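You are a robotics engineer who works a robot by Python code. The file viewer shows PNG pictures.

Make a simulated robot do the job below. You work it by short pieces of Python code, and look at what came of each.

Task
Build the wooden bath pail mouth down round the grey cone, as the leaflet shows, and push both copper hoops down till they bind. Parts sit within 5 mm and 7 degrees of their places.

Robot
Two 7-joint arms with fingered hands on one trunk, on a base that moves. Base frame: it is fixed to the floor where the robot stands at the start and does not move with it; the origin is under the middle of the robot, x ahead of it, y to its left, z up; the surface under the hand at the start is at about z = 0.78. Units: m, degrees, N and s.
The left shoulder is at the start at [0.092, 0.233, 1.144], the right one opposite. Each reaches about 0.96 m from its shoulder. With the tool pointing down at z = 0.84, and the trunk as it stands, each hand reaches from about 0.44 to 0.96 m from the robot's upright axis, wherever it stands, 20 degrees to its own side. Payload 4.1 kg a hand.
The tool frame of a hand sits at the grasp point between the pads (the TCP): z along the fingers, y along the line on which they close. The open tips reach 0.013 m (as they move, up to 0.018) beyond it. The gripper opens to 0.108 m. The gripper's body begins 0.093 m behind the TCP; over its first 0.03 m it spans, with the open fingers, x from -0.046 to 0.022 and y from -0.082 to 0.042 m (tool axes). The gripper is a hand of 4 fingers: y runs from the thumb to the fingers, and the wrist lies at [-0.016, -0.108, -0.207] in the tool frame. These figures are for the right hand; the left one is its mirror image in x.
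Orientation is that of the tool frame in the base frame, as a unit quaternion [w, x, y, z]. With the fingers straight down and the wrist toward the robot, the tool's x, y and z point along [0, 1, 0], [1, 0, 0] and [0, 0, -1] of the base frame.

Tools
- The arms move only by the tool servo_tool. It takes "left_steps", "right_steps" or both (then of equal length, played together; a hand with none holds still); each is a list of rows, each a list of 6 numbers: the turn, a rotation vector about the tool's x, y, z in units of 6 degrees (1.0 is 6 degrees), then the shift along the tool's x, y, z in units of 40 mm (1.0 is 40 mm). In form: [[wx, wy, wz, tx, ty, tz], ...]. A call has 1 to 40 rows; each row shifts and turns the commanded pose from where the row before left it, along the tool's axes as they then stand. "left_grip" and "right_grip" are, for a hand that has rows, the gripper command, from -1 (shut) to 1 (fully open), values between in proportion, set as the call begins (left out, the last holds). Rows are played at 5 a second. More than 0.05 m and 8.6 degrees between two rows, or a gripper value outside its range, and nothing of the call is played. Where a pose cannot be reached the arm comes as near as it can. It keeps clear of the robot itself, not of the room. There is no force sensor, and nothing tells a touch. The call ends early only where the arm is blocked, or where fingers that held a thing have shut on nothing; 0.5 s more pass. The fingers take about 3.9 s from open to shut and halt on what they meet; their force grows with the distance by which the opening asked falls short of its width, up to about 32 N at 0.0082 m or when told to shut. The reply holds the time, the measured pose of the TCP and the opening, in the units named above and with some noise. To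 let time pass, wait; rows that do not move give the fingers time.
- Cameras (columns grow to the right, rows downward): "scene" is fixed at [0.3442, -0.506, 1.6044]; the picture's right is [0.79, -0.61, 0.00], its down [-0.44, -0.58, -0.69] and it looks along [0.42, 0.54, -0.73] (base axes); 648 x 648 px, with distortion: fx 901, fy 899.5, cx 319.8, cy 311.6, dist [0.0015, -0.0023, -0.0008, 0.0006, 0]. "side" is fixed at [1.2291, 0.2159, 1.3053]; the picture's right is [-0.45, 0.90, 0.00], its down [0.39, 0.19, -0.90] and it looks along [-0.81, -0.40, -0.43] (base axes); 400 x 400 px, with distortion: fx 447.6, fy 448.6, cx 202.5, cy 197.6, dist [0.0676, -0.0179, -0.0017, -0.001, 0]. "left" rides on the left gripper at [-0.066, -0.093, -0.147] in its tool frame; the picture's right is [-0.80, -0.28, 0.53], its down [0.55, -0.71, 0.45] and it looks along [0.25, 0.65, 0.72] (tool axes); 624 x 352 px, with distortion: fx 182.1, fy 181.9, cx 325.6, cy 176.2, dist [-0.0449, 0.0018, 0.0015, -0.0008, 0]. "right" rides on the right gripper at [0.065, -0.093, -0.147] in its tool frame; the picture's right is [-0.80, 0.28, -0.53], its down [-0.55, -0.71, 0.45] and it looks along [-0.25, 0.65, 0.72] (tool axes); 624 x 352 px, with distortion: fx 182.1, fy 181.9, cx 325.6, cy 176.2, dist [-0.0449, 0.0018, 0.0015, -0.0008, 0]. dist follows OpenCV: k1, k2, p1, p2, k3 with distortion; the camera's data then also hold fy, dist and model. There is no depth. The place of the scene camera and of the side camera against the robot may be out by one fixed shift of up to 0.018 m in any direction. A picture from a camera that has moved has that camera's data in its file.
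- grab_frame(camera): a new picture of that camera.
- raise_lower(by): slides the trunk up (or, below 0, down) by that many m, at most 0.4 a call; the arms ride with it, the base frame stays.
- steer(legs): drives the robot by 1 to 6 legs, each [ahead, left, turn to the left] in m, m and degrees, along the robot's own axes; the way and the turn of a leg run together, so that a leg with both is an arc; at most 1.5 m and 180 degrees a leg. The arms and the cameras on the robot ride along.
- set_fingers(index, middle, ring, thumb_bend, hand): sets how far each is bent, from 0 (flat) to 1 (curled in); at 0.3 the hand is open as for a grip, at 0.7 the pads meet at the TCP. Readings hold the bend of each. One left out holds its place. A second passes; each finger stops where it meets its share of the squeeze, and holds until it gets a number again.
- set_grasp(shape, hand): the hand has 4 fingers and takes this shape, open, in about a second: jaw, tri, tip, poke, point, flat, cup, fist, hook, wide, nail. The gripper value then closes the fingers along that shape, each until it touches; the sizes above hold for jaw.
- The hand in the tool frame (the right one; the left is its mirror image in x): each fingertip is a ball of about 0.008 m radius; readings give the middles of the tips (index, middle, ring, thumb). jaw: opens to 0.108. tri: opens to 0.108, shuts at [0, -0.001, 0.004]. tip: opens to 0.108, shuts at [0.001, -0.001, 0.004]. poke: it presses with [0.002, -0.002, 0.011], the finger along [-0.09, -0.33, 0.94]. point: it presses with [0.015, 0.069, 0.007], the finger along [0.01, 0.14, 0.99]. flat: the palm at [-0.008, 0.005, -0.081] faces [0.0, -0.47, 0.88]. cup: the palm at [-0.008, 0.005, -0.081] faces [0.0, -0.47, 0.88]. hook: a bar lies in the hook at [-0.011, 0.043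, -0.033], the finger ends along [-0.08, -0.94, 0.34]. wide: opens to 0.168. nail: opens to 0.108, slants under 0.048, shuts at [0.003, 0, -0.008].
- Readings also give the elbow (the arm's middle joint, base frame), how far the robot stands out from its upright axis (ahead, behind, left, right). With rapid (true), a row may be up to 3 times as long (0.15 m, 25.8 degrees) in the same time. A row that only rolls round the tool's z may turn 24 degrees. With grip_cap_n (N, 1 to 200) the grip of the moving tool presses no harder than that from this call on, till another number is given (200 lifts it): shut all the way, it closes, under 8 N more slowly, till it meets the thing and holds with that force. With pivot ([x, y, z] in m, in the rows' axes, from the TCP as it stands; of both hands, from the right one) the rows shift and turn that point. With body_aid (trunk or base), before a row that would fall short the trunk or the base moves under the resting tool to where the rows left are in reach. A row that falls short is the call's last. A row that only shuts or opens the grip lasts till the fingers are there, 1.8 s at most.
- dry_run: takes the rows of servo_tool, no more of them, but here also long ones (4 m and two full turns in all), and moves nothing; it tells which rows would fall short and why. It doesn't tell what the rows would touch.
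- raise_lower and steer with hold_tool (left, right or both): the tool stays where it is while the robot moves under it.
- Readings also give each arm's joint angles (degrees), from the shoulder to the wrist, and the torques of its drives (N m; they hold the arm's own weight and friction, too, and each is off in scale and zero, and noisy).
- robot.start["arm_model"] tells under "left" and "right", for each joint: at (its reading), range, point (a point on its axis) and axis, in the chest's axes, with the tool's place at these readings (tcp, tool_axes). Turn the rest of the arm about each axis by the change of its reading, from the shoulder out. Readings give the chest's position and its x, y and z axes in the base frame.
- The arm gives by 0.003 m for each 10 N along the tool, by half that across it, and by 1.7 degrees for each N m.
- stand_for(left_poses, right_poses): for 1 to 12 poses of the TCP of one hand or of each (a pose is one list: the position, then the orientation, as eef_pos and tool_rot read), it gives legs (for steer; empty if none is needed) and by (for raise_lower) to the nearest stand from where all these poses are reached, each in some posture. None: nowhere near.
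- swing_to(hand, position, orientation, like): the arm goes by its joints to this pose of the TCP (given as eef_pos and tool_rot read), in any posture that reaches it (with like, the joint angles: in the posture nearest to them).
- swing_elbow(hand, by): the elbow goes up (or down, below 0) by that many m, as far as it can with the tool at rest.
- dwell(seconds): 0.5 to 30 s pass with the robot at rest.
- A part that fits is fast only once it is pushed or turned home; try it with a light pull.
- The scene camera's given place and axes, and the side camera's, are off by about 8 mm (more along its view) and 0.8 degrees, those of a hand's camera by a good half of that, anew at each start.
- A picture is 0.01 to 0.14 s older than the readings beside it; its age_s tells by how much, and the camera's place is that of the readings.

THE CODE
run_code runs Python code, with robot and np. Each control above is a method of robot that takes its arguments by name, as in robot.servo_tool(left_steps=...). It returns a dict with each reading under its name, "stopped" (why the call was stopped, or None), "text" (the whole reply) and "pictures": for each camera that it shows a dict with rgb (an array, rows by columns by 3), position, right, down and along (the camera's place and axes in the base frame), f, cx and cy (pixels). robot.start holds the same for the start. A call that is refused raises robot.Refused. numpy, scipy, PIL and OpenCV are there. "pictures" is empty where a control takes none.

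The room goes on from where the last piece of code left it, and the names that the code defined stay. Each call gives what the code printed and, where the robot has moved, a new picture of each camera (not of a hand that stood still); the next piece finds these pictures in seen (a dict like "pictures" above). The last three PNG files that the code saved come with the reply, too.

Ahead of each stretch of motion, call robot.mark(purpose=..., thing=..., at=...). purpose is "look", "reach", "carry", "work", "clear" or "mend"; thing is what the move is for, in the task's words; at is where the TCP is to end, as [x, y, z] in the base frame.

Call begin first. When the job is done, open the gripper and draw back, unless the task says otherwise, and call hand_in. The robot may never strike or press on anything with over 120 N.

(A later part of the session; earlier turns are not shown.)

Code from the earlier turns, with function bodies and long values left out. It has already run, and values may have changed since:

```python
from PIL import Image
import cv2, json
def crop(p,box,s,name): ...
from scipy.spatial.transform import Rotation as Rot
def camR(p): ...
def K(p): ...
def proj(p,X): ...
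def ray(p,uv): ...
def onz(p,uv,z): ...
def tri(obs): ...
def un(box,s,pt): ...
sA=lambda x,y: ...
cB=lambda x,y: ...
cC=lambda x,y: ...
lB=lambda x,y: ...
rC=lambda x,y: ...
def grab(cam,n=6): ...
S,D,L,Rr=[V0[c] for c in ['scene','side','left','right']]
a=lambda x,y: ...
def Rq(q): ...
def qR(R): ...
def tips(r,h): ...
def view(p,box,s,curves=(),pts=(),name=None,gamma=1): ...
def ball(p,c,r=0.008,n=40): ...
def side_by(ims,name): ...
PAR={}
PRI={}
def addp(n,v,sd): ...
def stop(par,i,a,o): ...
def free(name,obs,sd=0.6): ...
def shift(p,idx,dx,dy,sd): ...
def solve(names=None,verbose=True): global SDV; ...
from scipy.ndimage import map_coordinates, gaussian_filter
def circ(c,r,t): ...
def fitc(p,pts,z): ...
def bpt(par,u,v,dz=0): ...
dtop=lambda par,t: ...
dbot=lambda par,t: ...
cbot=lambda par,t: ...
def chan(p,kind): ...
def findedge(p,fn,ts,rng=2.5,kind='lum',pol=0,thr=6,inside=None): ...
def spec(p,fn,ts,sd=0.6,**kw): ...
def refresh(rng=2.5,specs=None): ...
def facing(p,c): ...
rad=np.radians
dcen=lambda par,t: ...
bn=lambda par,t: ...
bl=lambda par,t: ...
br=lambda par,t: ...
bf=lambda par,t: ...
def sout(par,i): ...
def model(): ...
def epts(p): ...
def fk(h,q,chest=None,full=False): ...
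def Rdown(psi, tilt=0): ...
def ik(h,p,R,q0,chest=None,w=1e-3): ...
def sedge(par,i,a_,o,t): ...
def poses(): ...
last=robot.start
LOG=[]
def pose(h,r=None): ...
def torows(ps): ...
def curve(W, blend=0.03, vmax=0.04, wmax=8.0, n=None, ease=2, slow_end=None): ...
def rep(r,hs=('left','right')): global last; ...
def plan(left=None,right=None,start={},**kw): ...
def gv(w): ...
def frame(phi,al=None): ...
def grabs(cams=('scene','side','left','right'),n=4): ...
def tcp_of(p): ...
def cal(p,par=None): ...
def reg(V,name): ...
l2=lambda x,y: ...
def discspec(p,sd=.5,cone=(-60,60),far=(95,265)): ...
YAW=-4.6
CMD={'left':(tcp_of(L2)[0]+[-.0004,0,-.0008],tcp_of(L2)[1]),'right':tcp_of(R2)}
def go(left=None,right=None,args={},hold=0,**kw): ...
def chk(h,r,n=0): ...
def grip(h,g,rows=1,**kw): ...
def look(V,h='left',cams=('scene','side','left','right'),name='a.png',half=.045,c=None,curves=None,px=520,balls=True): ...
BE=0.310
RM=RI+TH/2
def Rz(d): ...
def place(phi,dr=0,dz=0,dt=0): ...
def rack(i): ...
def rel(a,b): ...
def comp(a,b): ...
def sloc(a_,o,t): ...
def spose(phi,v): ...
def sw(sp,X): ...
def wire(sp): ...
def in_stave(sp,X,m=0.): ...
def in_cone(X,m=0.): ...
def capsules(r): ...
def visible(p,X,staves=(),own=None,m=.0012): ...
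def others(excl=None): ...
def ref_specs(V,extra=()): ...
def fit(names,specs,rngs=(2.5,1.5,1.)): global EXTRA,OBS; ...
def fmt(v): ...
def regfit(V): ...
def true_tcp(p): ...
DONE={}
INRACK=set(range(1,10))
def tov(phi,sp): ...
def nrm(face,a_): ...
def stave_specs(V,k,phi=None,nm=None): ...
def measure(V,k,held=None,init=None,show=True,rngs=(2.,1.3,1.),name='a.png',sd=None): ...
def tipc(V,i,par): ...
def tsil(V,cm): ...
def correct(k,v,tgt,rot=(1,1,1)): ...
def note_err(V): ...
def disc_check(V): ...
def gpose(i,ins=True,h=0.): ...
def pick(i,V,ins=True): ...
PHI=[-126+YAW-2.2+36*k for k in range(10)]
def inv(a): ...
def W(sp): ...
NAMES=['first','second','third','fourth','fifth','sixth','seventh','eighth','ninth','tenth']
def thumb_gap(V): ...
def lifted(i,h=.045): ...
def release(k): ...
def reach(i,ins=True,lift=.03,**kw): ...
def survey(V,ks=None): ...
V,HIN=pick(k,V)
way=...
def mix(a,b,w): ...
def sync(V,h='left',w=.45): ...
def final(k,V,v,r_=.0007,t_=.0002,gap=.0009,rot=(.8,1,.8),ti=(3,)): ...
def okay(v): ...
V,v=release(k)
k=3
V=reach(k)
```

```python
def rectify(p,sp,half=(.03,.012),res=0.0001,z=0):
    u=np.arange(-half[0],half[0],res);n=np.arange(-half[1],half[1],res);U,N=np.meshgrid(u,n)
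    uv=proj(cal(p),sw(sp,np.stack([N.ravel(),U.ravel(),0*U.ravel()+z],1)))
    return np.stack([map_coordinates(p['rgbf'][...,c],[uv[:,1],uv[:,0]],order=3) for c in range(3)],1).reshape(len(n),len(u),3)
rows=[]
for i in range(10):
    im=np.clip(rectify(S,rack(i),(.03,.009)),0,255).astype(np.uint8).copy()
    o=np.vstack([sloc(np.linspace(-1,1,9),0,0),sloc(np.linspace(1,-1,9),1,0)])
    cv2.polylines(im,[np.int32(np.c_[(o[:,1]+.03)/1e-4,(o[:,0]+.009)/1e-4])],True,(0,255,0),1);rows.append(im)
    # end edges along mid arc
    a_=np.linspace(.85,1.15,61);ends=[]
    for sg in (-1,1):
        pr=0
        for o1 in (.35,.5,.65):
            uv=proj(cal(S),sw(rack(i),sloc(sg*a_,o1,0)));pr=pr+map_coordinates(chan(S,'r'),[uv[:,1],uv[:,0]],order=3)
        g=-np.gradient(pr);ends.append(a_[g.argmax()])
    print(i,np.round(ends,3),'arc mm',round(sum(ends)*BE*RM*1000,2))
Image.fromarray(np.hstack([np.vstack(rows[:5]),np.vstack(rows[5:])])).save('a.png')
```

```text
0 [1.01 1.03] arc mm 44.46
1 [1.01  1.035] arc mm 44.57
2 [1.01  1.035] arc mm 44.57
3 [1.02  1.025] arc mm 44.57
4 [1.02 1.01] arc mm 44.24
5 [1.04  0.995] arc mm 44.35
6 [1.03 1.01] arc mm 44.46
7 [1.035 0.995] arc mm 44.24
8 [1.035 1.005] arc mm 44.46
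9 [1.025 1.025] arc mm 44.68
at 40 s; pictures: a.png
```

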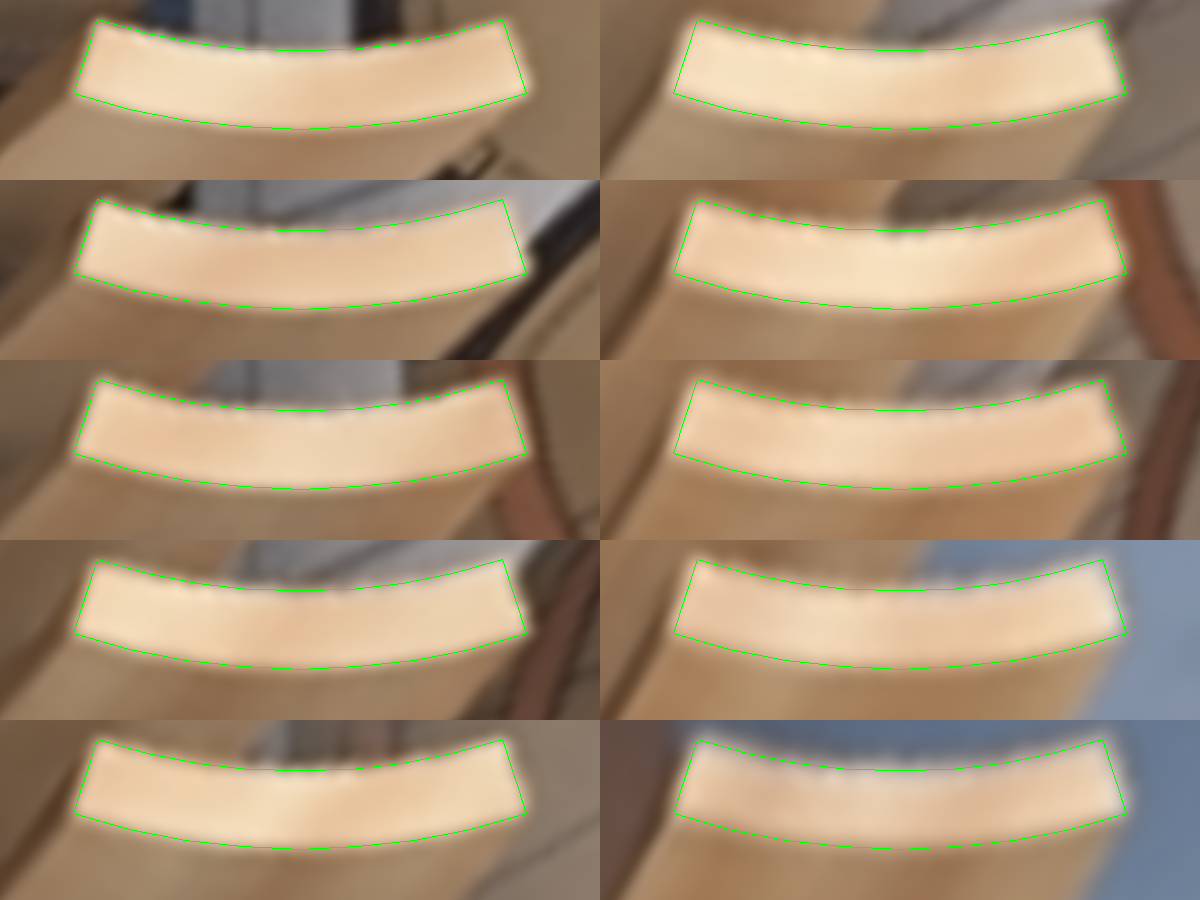

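```python
BE=0.3155
def pick(i,V,ins=True):
    sync(V);g=gpose(i,ins)
    go(left=[g],vmax=.012);grip('left',-1,grip_cap_n=10)
    V=grabs();note_err(V);INRACK.discard(i)
    ph=-90+YAW;addp('h',tov(ph,rack(i)),[.0007,.0002,.0001,.001,.007,.004])
    fit(['h'],lambda:stave_specs(V,-1,ph,'h'),(2,1.3,1));sp=spose(ph,PAR['h'])
    print('moved in rack',fmt(PAR['h']-PRI['h'][0]));H=rel(true_tcp(V['left']),sp);print('in hand',H[0]*1000)
    look(V,curves=wire(sp),half=.05,px=440,balls=False);sync(V)
    return V,H
def rep(r,hs=('left','right')):
    global last; last=r; LOG.append({k:v for k,v in r.items() if k!='pictures'})
    if r['stopped']: print('STOPPED',r['stopped'])
    for h in hs: print(h,r[h+'_eef_pos'],'w',r[h+'_width'],'tipy',[t[1] for t in r[h+'_fingertips']],'q',np.round(r[h+'_joint angles']).astype(int).tolist(),'t',r['clock'])
    return r
def chk(h,r,n=0):
    p_,R_=pose(h,r);er=np.degrees(Rot.from_matrix(R_@CMD[h][1].T).as_rotvec())
    print('  ',h,'rows',n,'err mm',np.round((p_-CMD[h][0])*1000,1),'deg',np.round(er,1))
V,HIN=pick(k,V)
assert last['left_fingertips'][3][1]<-0.0100
robot.mark(purpose='carry',thing=NAMES[k]+' stave',at=[float(x) for x in W(place(PHI[k],.001,.004))[0]])
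way=[W(lifted(k,.05)),W((place(-8,.05,.042)[0],Rz(-58))),W((place(PHI[k]+2,.022,.02)[0],Rz(PHI[k]-3))),W(place(PHI[k],.009,.009,.001))]
r=go(left=way,blend=[.016,.03,.01],vmax=.03)
V=grabs();v=measure(V,k,HIN);print('thumb gap',thumb_gap(V))
```

```text
left [0.769, -0.1427, 0.8945] w 0.0218 tipy [0.0181, 0.0192, -0.0073, -0.0201] q [75, 25, -55, 74, 98, -68, -39] t 40.7
   left rows 4 err mm [ 0.8 -0.4 -0.1] deg [ 0.2 -0.3  0.1]
left [0.769, -0.1428, 0.8947] w 0.0057 tipy [0.0095, 0.0093, -0.0075, -0.0091] q [75, 25, -55, 74, 98, -68, -39] t 42.4
   left rows 0 err mm [ 0.8 -0.5  0.1] deg [ 0.  -0.3  0.1]
true-cmd [0.9 0.3 0.2] [ 0.04 -0.16  0.18]
moved in rack r,t,z mm [1.6 0.4 0. ]  rot(e,u,z) deg [0.1 0.6 0.3]
in hand [-0.4827 -0.0716  3.1997]
Traceback (most recent call last):
  File "code32", line 21, in <module>
    assert last['left_fingertips'][3][1]<-0.0100
           ^^^^^^^^^^^^^^^^^^^^^^^^^^^^^^^^^^^^^
AssertionError
at 42 s; pictures: scene, left, side, a.png
```

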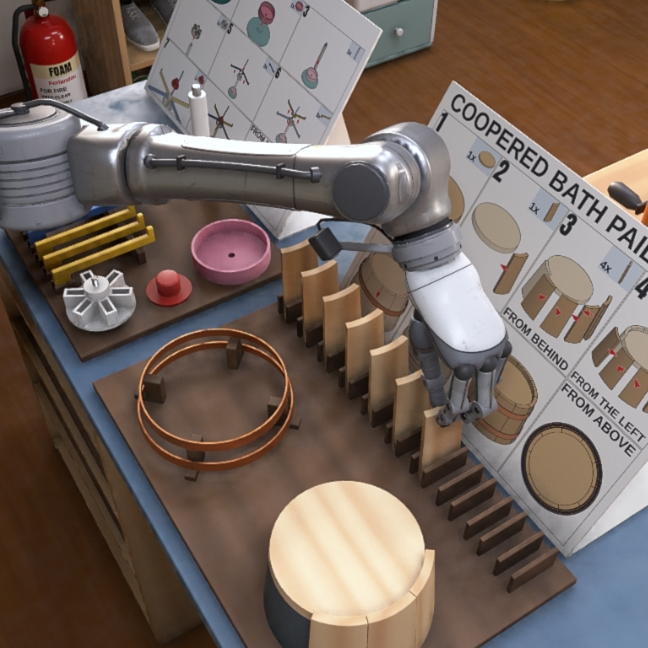

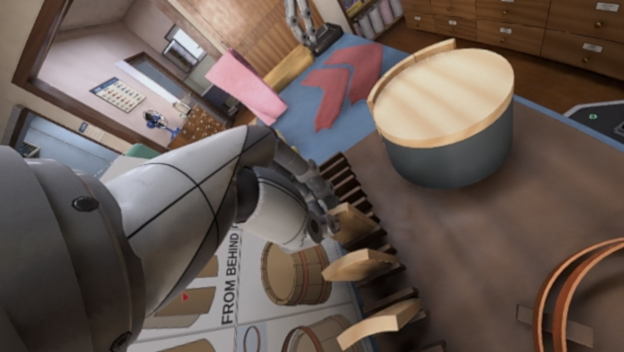

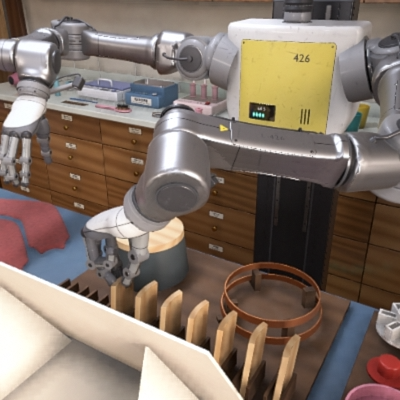

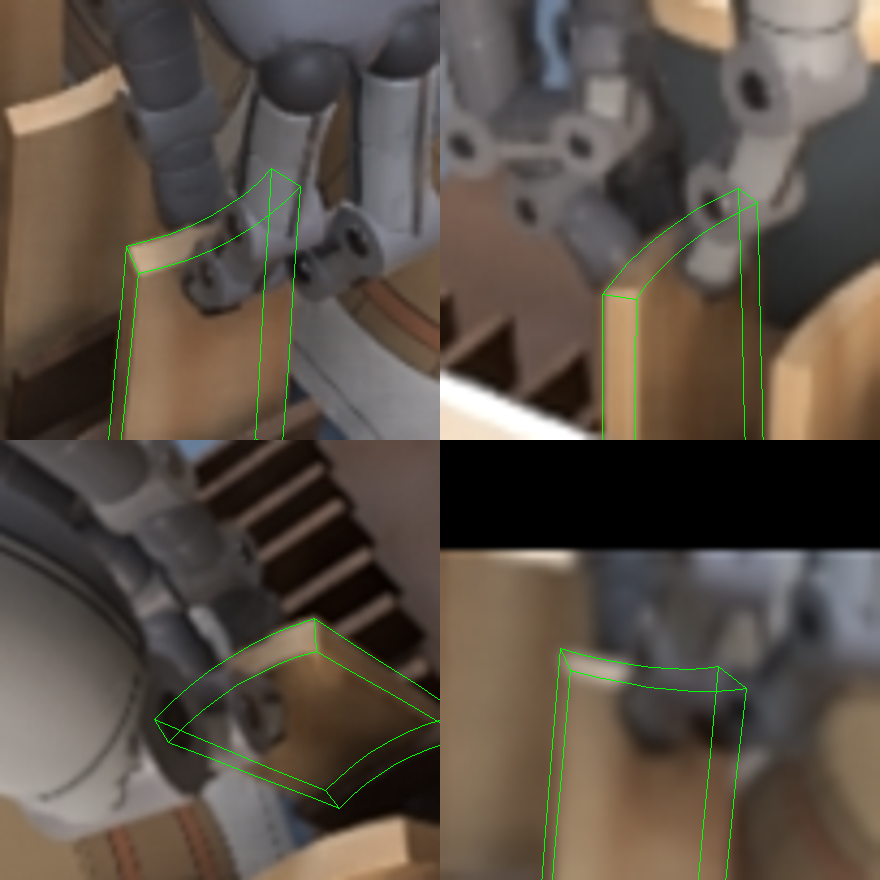

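```python
robot.mark(purpose='carry',thing=NAMES[k]+' stave',at=[float(x) for x in W(place(PHI[k],.001,.004))[0]])
way=[W(lifted(k,.05)),W((place(-8,.05,.042)[0],Rz(-58))),W((place(PHI[k]+2,.022,.02)[0],Rz(PHI[k]-3))),W(place(PHI[k],.009,.009,.001))]
r=go(left=way,blend=[.016,.03,.01],vmax=.03)
V=grabs();v=measure(V,k,HIN);print('thumb gap',thumb_gap(V))
```

```text
left [0.6766, -0.2311, 0.9028] w 0.0057 tipy [0.0091, 0.0093, -0.004, -0.0091] q [73, 18, -70, 106, 36, -84, 74] t 45.7
   left rows 13 err mm [ 0.8  0.9 -1. ] deg [-0.2 -0.1 -0.1]
  by hand r,t,z mm [9.1 1.8 8. ]  rot(e,u,z) deg [-0.1 -0.1 -0.1]
3 r,t,z mm [8.8 1.2 8.6]  rot(e,u,z) deg [-0.4  2.2  0.9] | sd [0.1 0.2 0.2 0.4 0.2 0.3] {'scene': 19, 'side': 37, 'left': 13, 'right': 7}
   foot r,t [5.  0.7 8.3]  tcp-cmd [ 0.5  0.7 -1. ]
thumb gap 0.005163050141683501
at 46 s; pictures: scene, left, side, a.png
```

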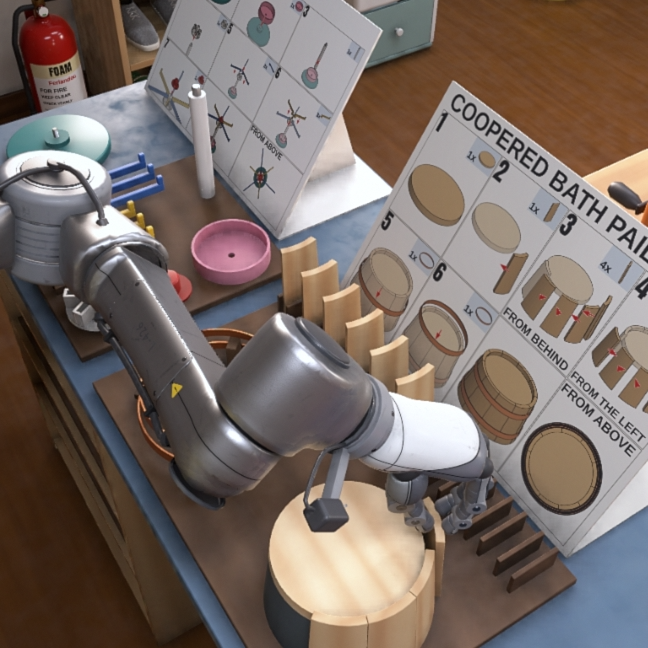

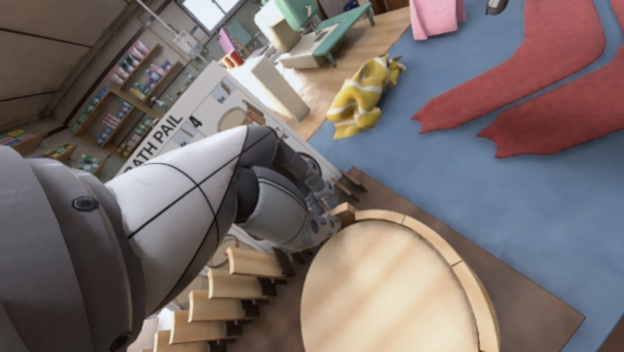

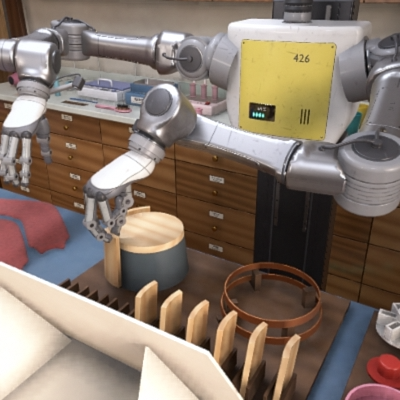

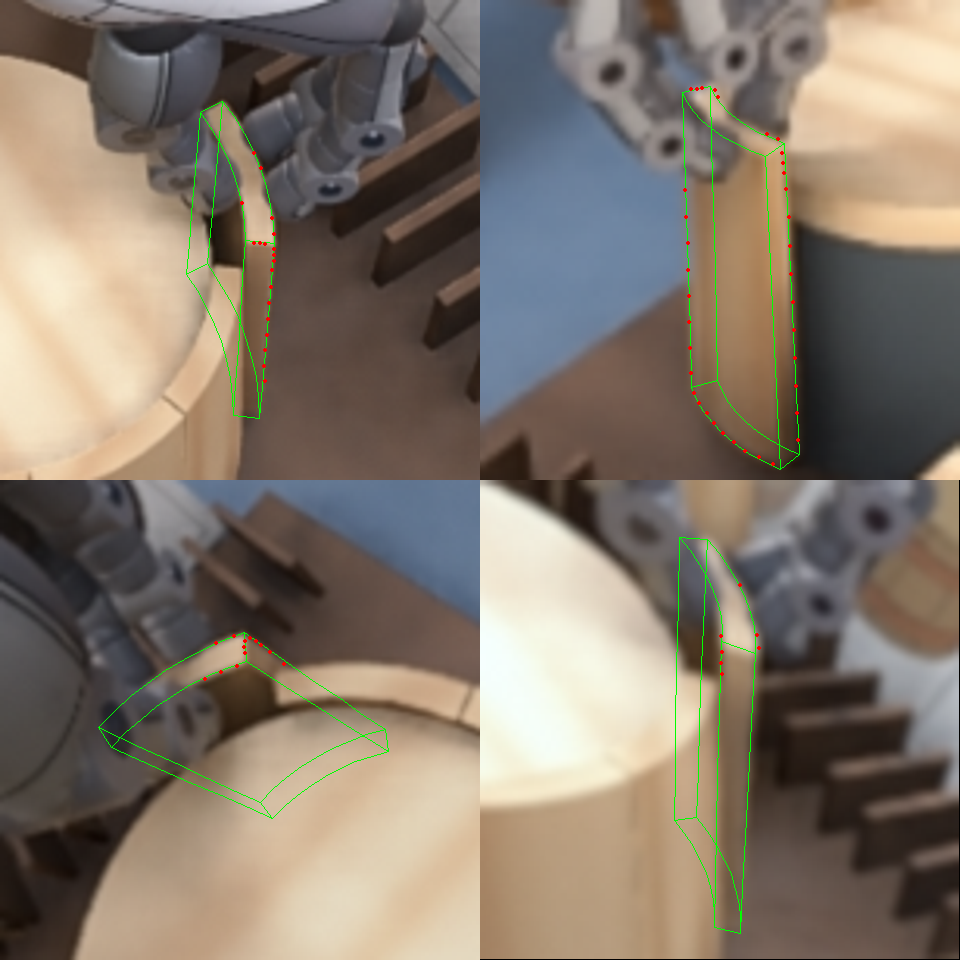

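```python
def okay(v): return abs(v[0]-.0006)<.0013 and abs(v[1])<.0012 and v[2]<.006 and np.all(np.abs(np.degrees(v[3:]))<[1.4,1.4,2.5])
def ring(V,name='a.png',wires=False):
    cs=sum([wire(spose(PHI[j],PAR[f'p{j}'])) for j in DONE],[]) if wires else []
    side_by([view(cal(V['scene']),(245,460,455,648),3.5,cs),view(cal(V['side']),(95,195,205,305),6,cs)],name)
V,v=final(k,V,v,r_=.0006,t_=0.,rot=(.5,1,.8))
if okay(v):
    V,v=release(k)
    TILT=2.;k=4;V=reach(k);survey(V);ring(V)
```

```text
left [0.669, -0.2304, 0.8988] w 0.0051 tipy [0.0091, 0.0093, -0.004, -0.0091] q [72, 19, -71, 108, 32, -84, 75] t 47.2
   left rows 5 err mm [ 0.8 -1.4 -0.1] deg [ 0.1 -0.   0.1]
  by hand r,t,z mm [ 1.1 -0.3  5.2]  rot(e,u,z) deg [-0.2  0.1  0.3]
3 r,t,z mm [ 0.7 -0.4  5.1]  rot(e,u,z) deg [-0.   0.8  0.2] | sd [0.1 0.2 0.3 0.4 0.2 0.3] {'scene': 12, 'side': 33, 'left': 9, 'right': 5}
   foot r,t [-0.6 -0.4  5. ]  tcp-cmd [ 0.4 -0.5  0.5]
thumb gap 0.0014116998759928778
left [0.6687, -0.2303, 0.8991] w 0.0186 tipy [0.0176, 0.0154, -0.0074, -0.018] q [72, 19, -71, 108, 32, -84, 75] t 48.7
   left rows 0 err mm [ 0.5 -1.3  0.2] deg [ 0.1 -0.   0.1]
3 r,t,z mm [1.1 0.9 0. ]  rot(e,u,z) deg [-0.1 -0.3 -0.5] | sd [0.1 0.2 0.2 0.2 0.2 0.3] {'scene': 17, 'side': 30, 'left': 11, 'right': 14}
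   foot r,t [1.8 0.6 0.1]  tcp-cmd [ 0.1 -0.4  0.8]
left [0.7722, -0.0985, 0.9098] w 0.0241 tipy [0.0189, 0.0192, -0.0082, -0.019] q [77, 32, -59, 76, 104, -68, -41] t 51.6
   left rows 12 err mm [ 0.4 -1.  -0.8] deg [ 0.2  0.  -0.1]
true-cmd [-0.6 -0.6  0.1] [ 0.12  0.07 -0.11]
0 r,t,z mm [ 0.9 -0.8  0.2]  rot(e,u,z) deg [0.  0.1 1.3] | sd [0.1 0.1 0.1 0.1 0.2 0.4] {'scene': 35, 'side': 0, 'left': 12, 'right': 30}
   foot r,t [ 0.8 -0.6  0.2]  tcp-cmd [-0.6 -0.6  0.1]
1 r,t,z mm [ 0.4 -0.6  0.2]  rot(e,u,z) deg [ 0.2 -0.1 -1.4] | sd [0.1 0.1 0.1 0.1 0.2 0.4] {'scene': 28, 'side': 0, 'left': 12, 'right': 10}
   foot r,t [ 0.6 -0.5  0.2]  tcp-cmd [-0.6 -0.6  0.1]
2 r,t,z mm [0.5 0.3 0.1]  rot(e,u,z) deg [ 0.1  0.2 -0.4] | sd [0.1 0.3 0.2 0.2 0.1 0.3] {'scene': 38, 'side': 0, 'left': 10, 'right': 25}
   foot r,t [0.1 0.4 0. ]  tcp-cmd [-0.6 -0.6  0.1]
3 r,t,z mm [1.2 0.9 0.1]  rot(e,u,z) deg [-0.1 -0.2 -0.8] | sd [0.1 0.2 0.2 0.2 0.2 0.3] {'scene': 23, 'side': 9, 'left': 23, 'right': 14}
   foot r,t [1.6 0.6 0.1]  tcp-cmd [-0.6 -0.6  0.1]
disc shift mm [-0.004  -0.0599]
at 52 s; pictures: scene, left, side, b.png, a.png
```

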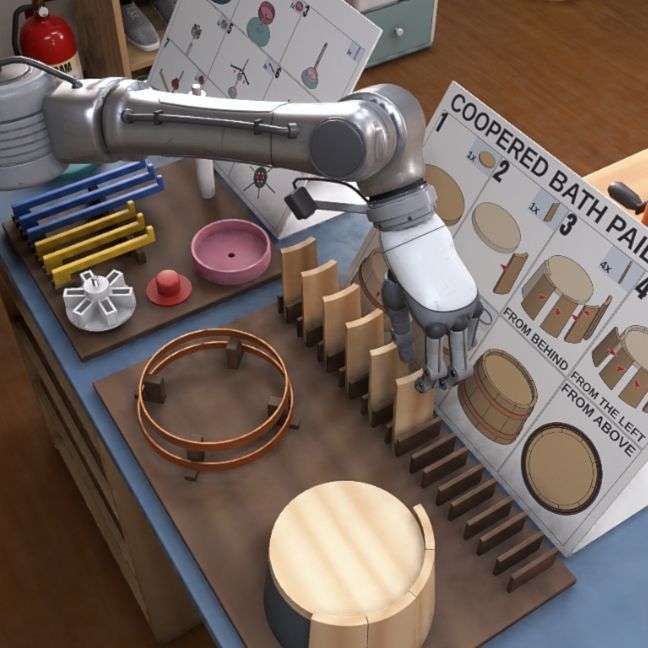

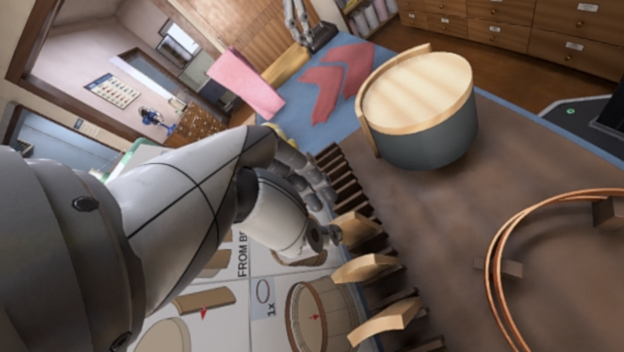

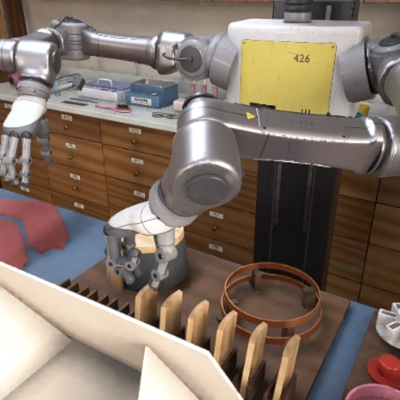

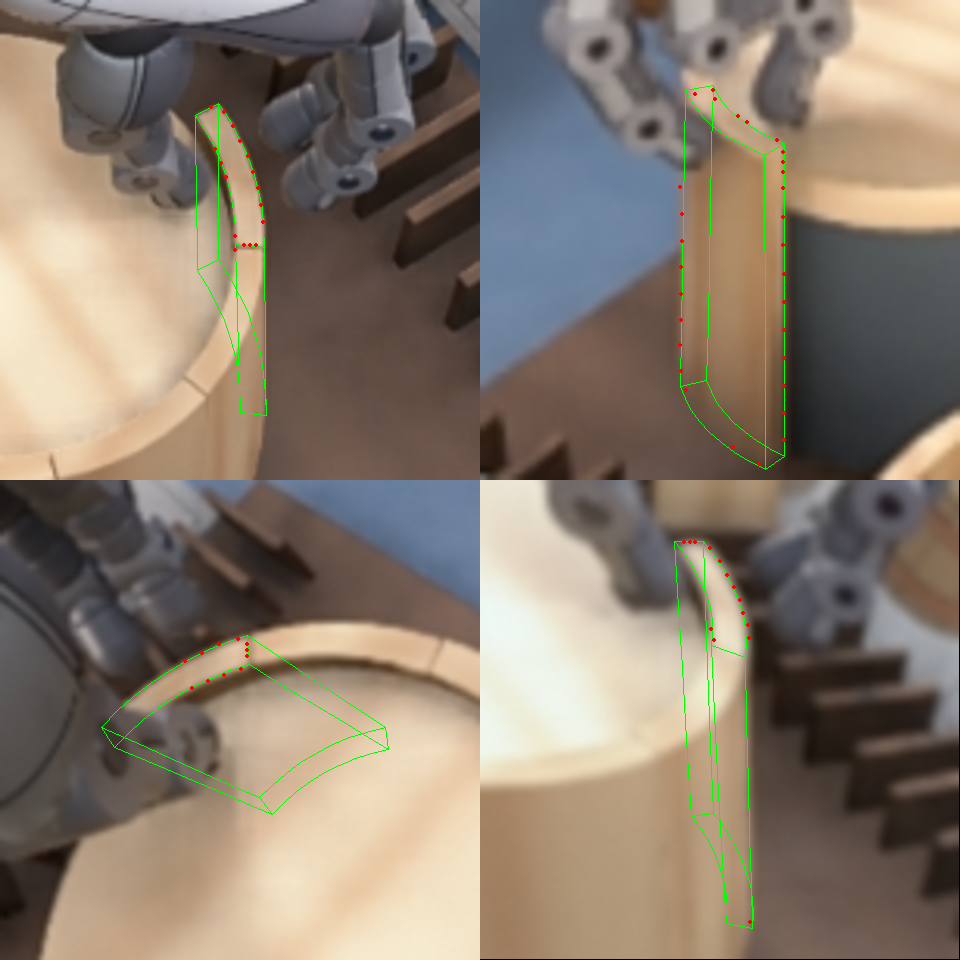

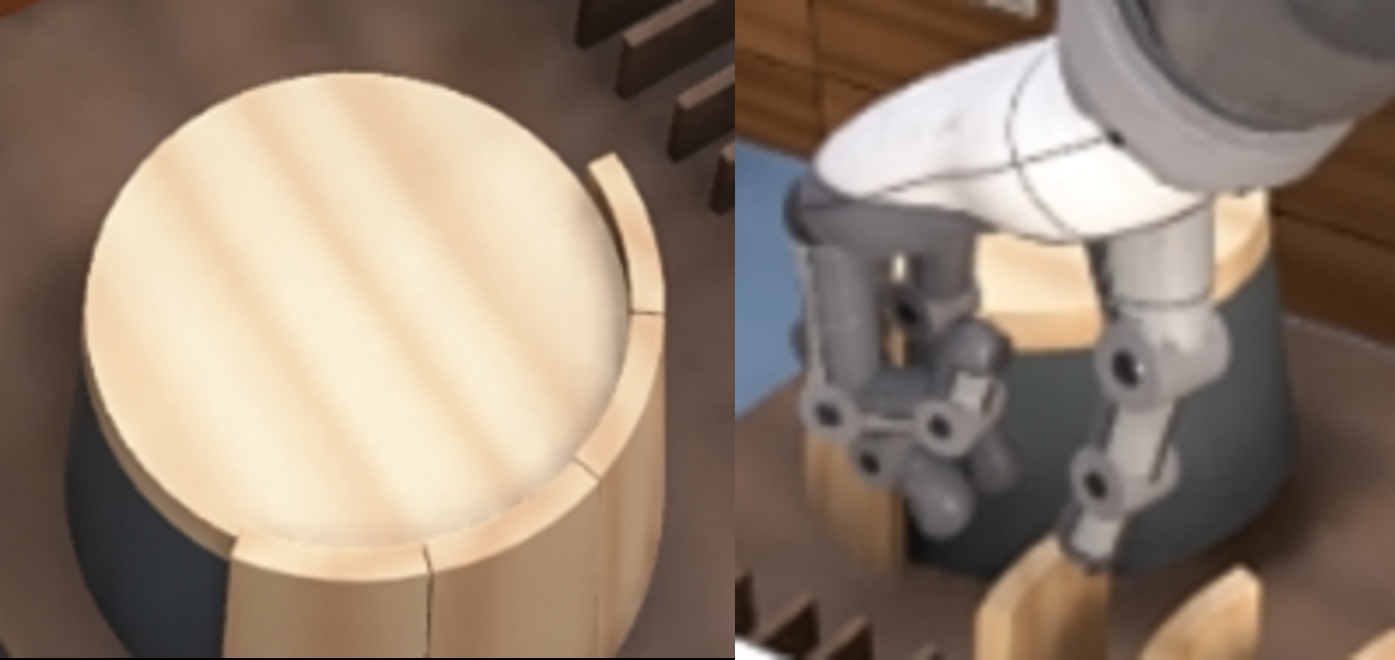

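```python
def held():
    t=last['left_fingertips'];return (t[0][1]+t[1][1])/2-t[3][1]>0.0175
def hang(H,deg=1.8): return comp(H,(np.zeros(3),Rot.from_rotvec([0,rad(deg),0]).as_matrix()))
V,HIN=pick(k,V);assert held();HIN=hang(HIN)
robot.mark(purpose='carry',thing=NAMES[k]+' stave',at=[float(x) for x in W(place(PHI[k],.001,.004))[0]])
c=CMD['left'];upv=lifted(k,.05)[0]-rack(k)[0]
way=[(c[0]+upv,c[1]),W((place(18,.065,.045)[0],Rz(-45))),W((place(PHI[k]+2,.022,.022)[0],Rz(PHI[k]-3))),W(place(PHI[k],.009,.009,.001))]
r=go(left=way,blend=[.016,.03,.01],vmax=.03)
V=grabs();v=measure(V,k,HIN);print('thumb gap',thumb_gap(V))
```

```text
left [0.7716, -0.0972, 0.8938] w 0.0241 tipy [0.0189, 0.0192, -0.0082, -0.019] q [76, 31, -59, 76, 103, -67, -41] t 52.7
   left rows 4 err mm [-0.2  0.3 -0.8] deg [ 0.2  0.  -0.1]
left [0.7715, -0.0974, 0.8939] w 0.005 tipy [0.0078, 0.0079, -0.0089, -0.011] q [76, 31, -59, 76, 103, -67, -41] t 54.8
   left rows 0 err mm [-0.3  0.1 -0.7] deg [ 0.2  0.  -0.1]
true-cmd [-0.8 -0.9  0.4] [ 0.13  0.06 -0.09]
moved in rack r,t,z mm [ 1.8  0.  -0. ]  rot(e,u,z) deg [0.  0.7 0.6]
in hand [ 0.7696 -1.0952  3.3339]
left [0.6818, -0.1848, 0.9042] w 0.0053 tipy [0.0076, 0.0079, -0.0041, -0.011] q [77, 17, -74, 105, 38, -106, 106] t 58.7
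   left rows 17 err mm [-0.  -0.4  0.2] deg [-0.1 -0.1  0.2]
  by hand r,t,z mm [9.5 2.5 9.3]  rot(e,u,z) deg [-0.1 -0.1  0.1]
4 r,t,z mm [9.5 2.2 9.8]  rot(e,u,z) deg [0.1 1.2 0.7] | sd [0.2 0.1 0.3 0.2 0.3 0.5] {'scene': 11, 'side': 34, 'left': 11, 'right': 8}
   foot r,t [7.4 2.4 9.6]  tcp-cmd [0.2 1.6 0.3]
thumb gap 0.006592869084974584
at 59 s; pictures: scene, left, side, a.png
```

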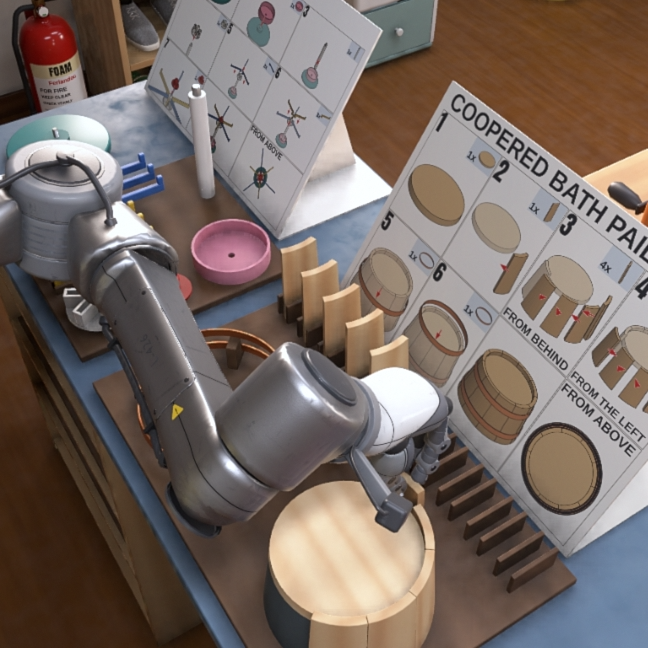

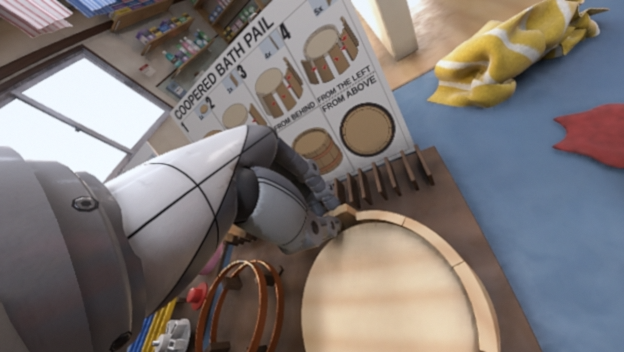

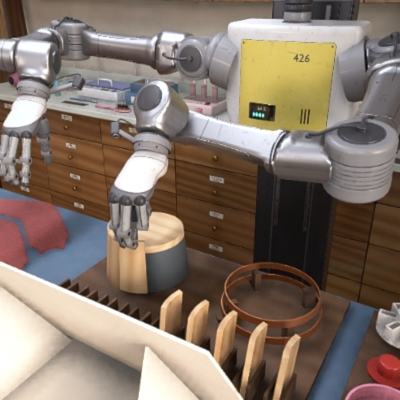

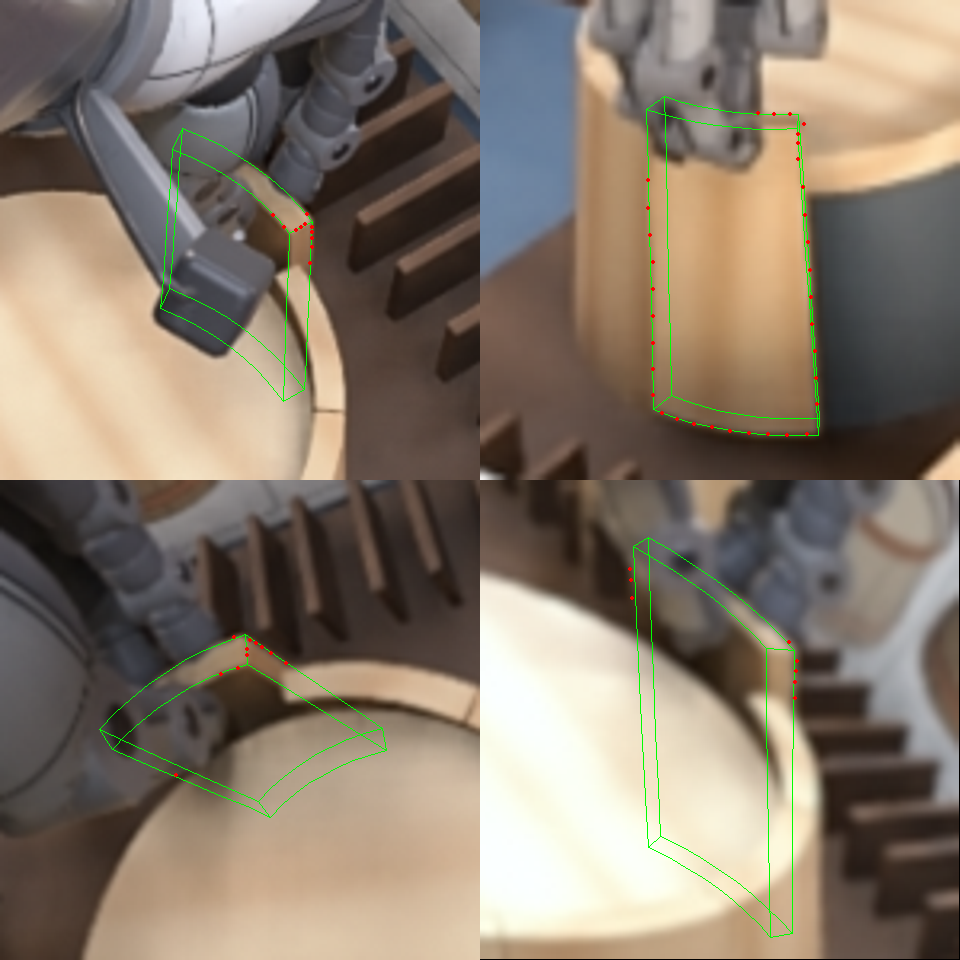

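```python
V,v=final(k,V,v,r_=.0009,t_=0.0002,rot=(.5,1,.8))
if okay(v): V,v=release(k)
def dry(Ws,h='left',step=(.08,20)):
    ps=curve([CMD[h]]+Ws,blend=0,vmax=step[0],wmax=step[1],ease=0);r=robot.dry_run(**{h+'_steps':torows(ps)});print(len(ps)-1,r['text'][:700])
G_in=rel(rack(5),gpose(5))
dry([gpose(5,h=.03),comp(place(PHI[5],.01,.01),G_in)])
TILT2=2.;GH2=.003
for i in (5,6):
    G_out=rel(rack(i),gpose(i,False))
    dry([gpose(i,False,h=.03),(np.array([.7,-.08,.94]),Rdown(-20)),comp(place(PHI[i],.01,.01),G_out)])
```

```text
left [0.6757, -0.1867, 0.8987] w 0.0055 tipy [0.0076, 0.0079, -0.0041, -0.011] q [76, 16, -75, 106, 36, -106, 106] t 60.2
   left rows 5 err mm [ 1.7 -0.3 -0.2] deg [0.1 0.1 0.3]
  by hand r,t,z mm [1.8 0.1 3.7]  rot(e,u,z) deg [0.2 0.1 0.3]
4 r,t,z mm [1.6 0.2 3.9]  rot(e,u,z) deg [-0.1  0.5  0.5] | sd [0.2 0.2 0.3 0.3 0.3 0.5] {'scene': 9, 'side': 33, 'left': 8, 'right': 6}
   foot r,t [0.7 0.1 3.8]  tcp-cmd [ 0.9  0.  -0.6]
thumb gap 0.00028481246654177284
left [0.6752, -0.1864, 0.8987] w 0.0192 tipy [0.0158, 0.0162, -0.0074, -0.0185] q [76, 16, -75, 106, 36, -106, 107] t 61.7
   left rows 0 err mm [ 1.2  0.  -0.2] deg [0.1 0.1 0.3]
4 r,t,z mm [ 0.5 -0.2  0.1]  rot(e,u,z) deg [ 0.   0.9 -0.1] | sd [0.2 0.2 0.2 0.1 0.3 0.7] {'scene': 11, 'side': 32, 'left': 11, 'right': 6}
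   foot r,t [-1.  -0.2 -0. ]  tcp-cmd [ 0.3  0.2 -0.5]
13 every row is in reach
left fingertips at the last pose, as now bent (base frame): [[0.677, -0.135, 0.901], [0.664, -0.123, 0.901], [0.633, -0.129, 0.965], [0.647, -0.154, 0.901]]
15 every row is in reach
left fingertips at the last pose, as now bent (base frame): [[0.64, -0.149, 0.9], [0.653, -0.161, 0.9], [0.68, -0.158, 0.966], [0.669, -0.13, 0.902]]
13 every row is in reach
left fingertips at the last pose, as now bent (base frame): [[0.602, -0.138, 0.9], [0.62, -0.14, 0.9], [0.64, -0.121, 0.966], [0.615, -0.105, 0.902]]
at 62 s; pictures: scene, left, side, a.png, b.png
```

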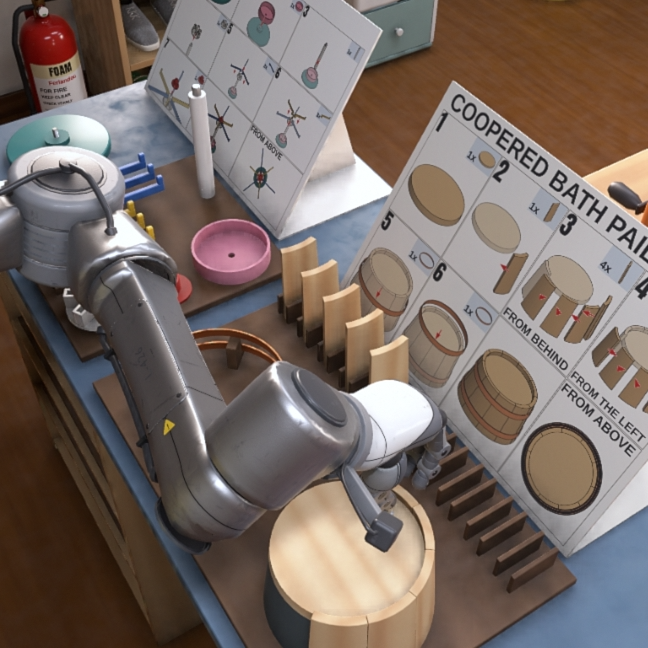

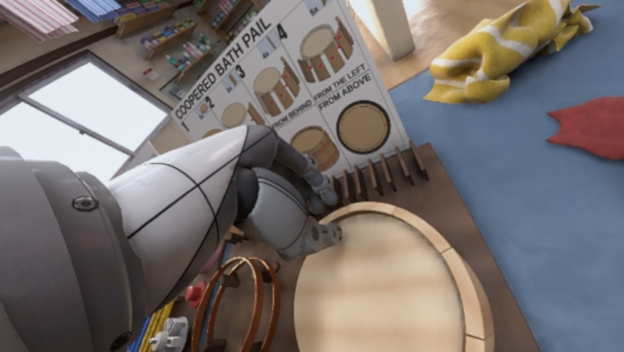

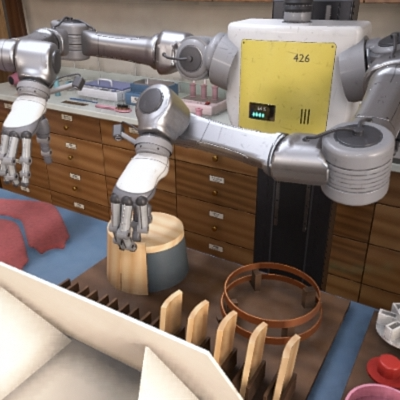

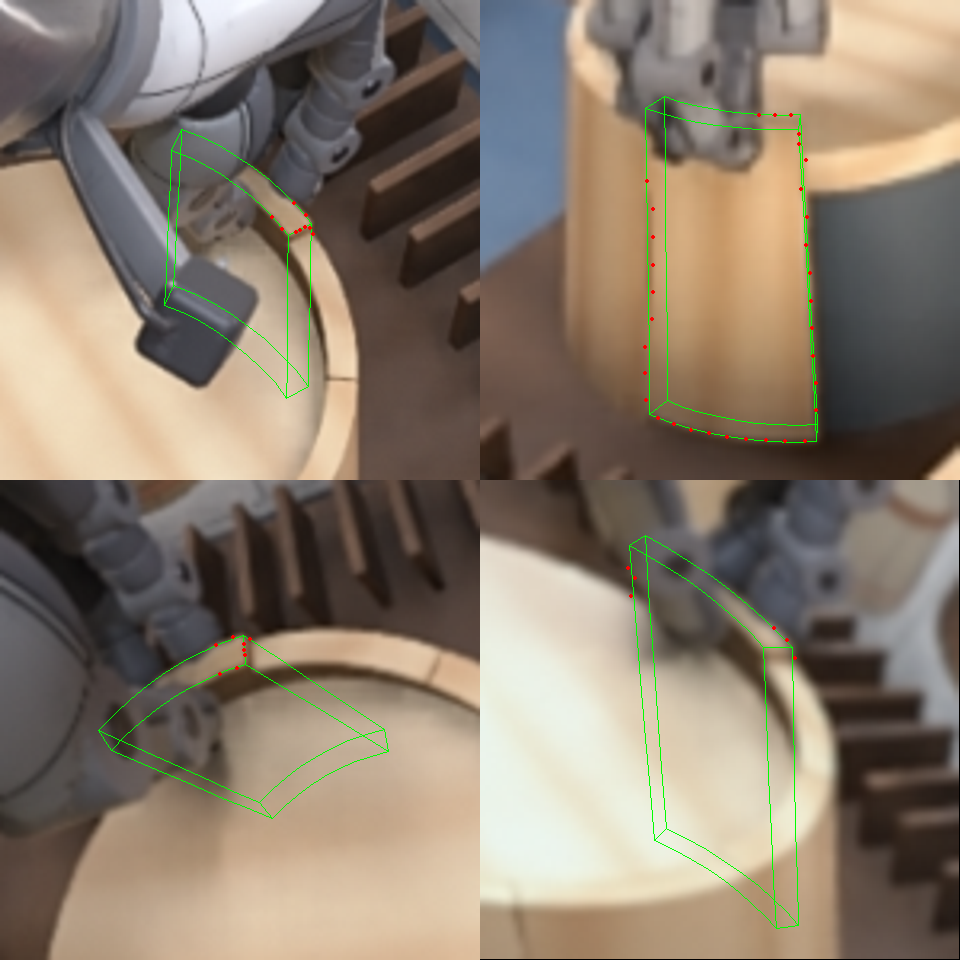

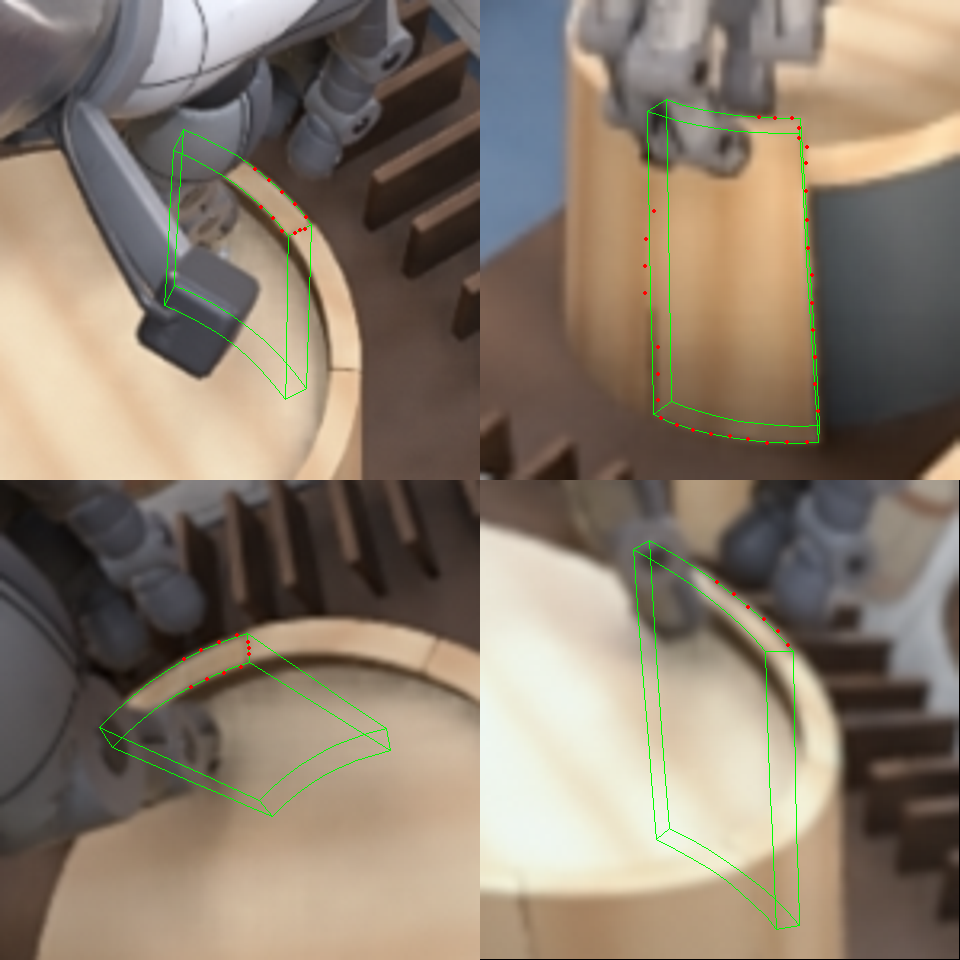

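```python
k=5;V=reach(k);survey(V,[3,4]);ring(V,'b.png')
V,HIN=pick(k,V);assert held();HIN=hang(HIN,2.5)
robot.mark(purpose='carry',thing=NAMES[k]+' stave',at=[float(x) for x in W(place(PHI[k],.001,.004))[0]])
c=CMD['left'];upv=lifted(k,.05)[0]-rack(k)[0]
way=[(c[0]+upv,c[1]),W((place(37,.095,.047)[0],Rz(-35))),W((place(PHI[k]+1,.022,.022)[0],Rz(PHI[k]-3))),W(place(PHI[k],.009,.009,.0005))]
print(robot.dry_run(**plan(left=way,start=CMD,blend=[.016,.03,.01],vmax=.03))['text'][:200])
r=go(left=way,blend=[.016,.03,.01],vmax=.03)
V=grabs();v=measure(V,k,HIN);print('thumb gap',thumb_gap(V))
```

```text
left [0.7753, -0.0551, 0.912] w 0.0231 tipy [0.0182, 0.0186, -0.0082, -0.0194] q [78, 37, -62, 78, 110, -66, -44] t 65.6
   left rows 17 err mm [-0.5 -2.3  1.4] deg [-0.3 -0.1  0.4]
true-cmd [-1.1 -2.   0.6] [-0.21  0.08  0.38]
3 r,t,z mm [0.9 0.2 0.2]  rot(e,u,z) deg [-0.2  0.2 -0.3] | sd [0.1 0.2 0.2 0.2 0.2 0.3] {'scene': 23, 'side': 25, 'left': 14, 'right': 13}
   foot r,t [ 0.7 -0.2  0.1]  tcp-cmd [-1.1 -2.   0.6]
4 r,t,z mm [0.4 0.4 0.2]  rot(e,u,z) deg [0.1 0.4 0.4] | sd [0.1 0.1 0.1 0.2 0.1 0.3] {'scene': 26, 'side': 23, 'left': 38, 'right': 14}
   foot r,t [-0.3  0.7  0.1]  tcp-cmd [-1.1 -2.   0.6]
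disc shift mm [-0.0289 -0.0417]
left [0.7771, -0.0516, 0.8947] w 0.0231 tipy [0.0182, 0.0186, -0.0082, -0.0194] q [77, 37, -64, 77, 110, -66, -46] t 66.7
   left rows 4 err mm [1.3 1.2 0.1] deg [-0.2  0.  -0.1]
left [0.7771, -0.0519, 0.8951] w 0.0037 tipy [0.008, 0.008, -0.008, -0.0103] q [77, 37, -64, 77, 110, -66, -46] t 68.6
   left rows 0 err mm [1.3 0.9 0.5] deg [-0.2  0.  -0.1]
true-cmd [-0.1  1.3  0.2] [-0.2   0.17 -0.11]
moved in rack r,t,z mm [-0.3 -0.4 -0. ]  rot(e,u,z) deg [-0.  -0.1  0.2]
in hand [-0.1397 -0.9085  3.1912]
every row is in reach
left fingertips at the last pose, as now bent (base frame): [[0.671, -0.142, 0.898], [0.657, -0.129, 0.899], [0.629, -0.133, 0.967], [0.651, -0.15, 0.899]]
left [0.6581, -0.1434, 0.903] w 0.0036 tipy [0.008, 0.008, -0.0046, -0.0103] q [94, 17, -87, 104, 70, -112, 150] t 73.5
   left rows 22 err mm [ 1.  -2.3 -0.9] deg [ 0.  -0.1  0.2]
  by hand r,t,z mm [8.7 0.1 8.6]  rot(e,u,z) deg [-0.  -0.1  0.2]
5 r,t,z mm [ 8.7 -0.2  8.5]  rot(e,u,z) deg [0.6 1.1 0.3] | sd [0.3 0.1 0.3 0.2 0.4 0.5] {'scene': 0, 'side': 36, 'left': 11, 'right': 7}
   foot r,t [6.8 0.8 8.4]  tcp-cmd [ 0.1 -0.5 -0.4]
thumb gap 0.006006986032014439
at 74 s; pictures: scene, left, side, b.png, a.png
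```

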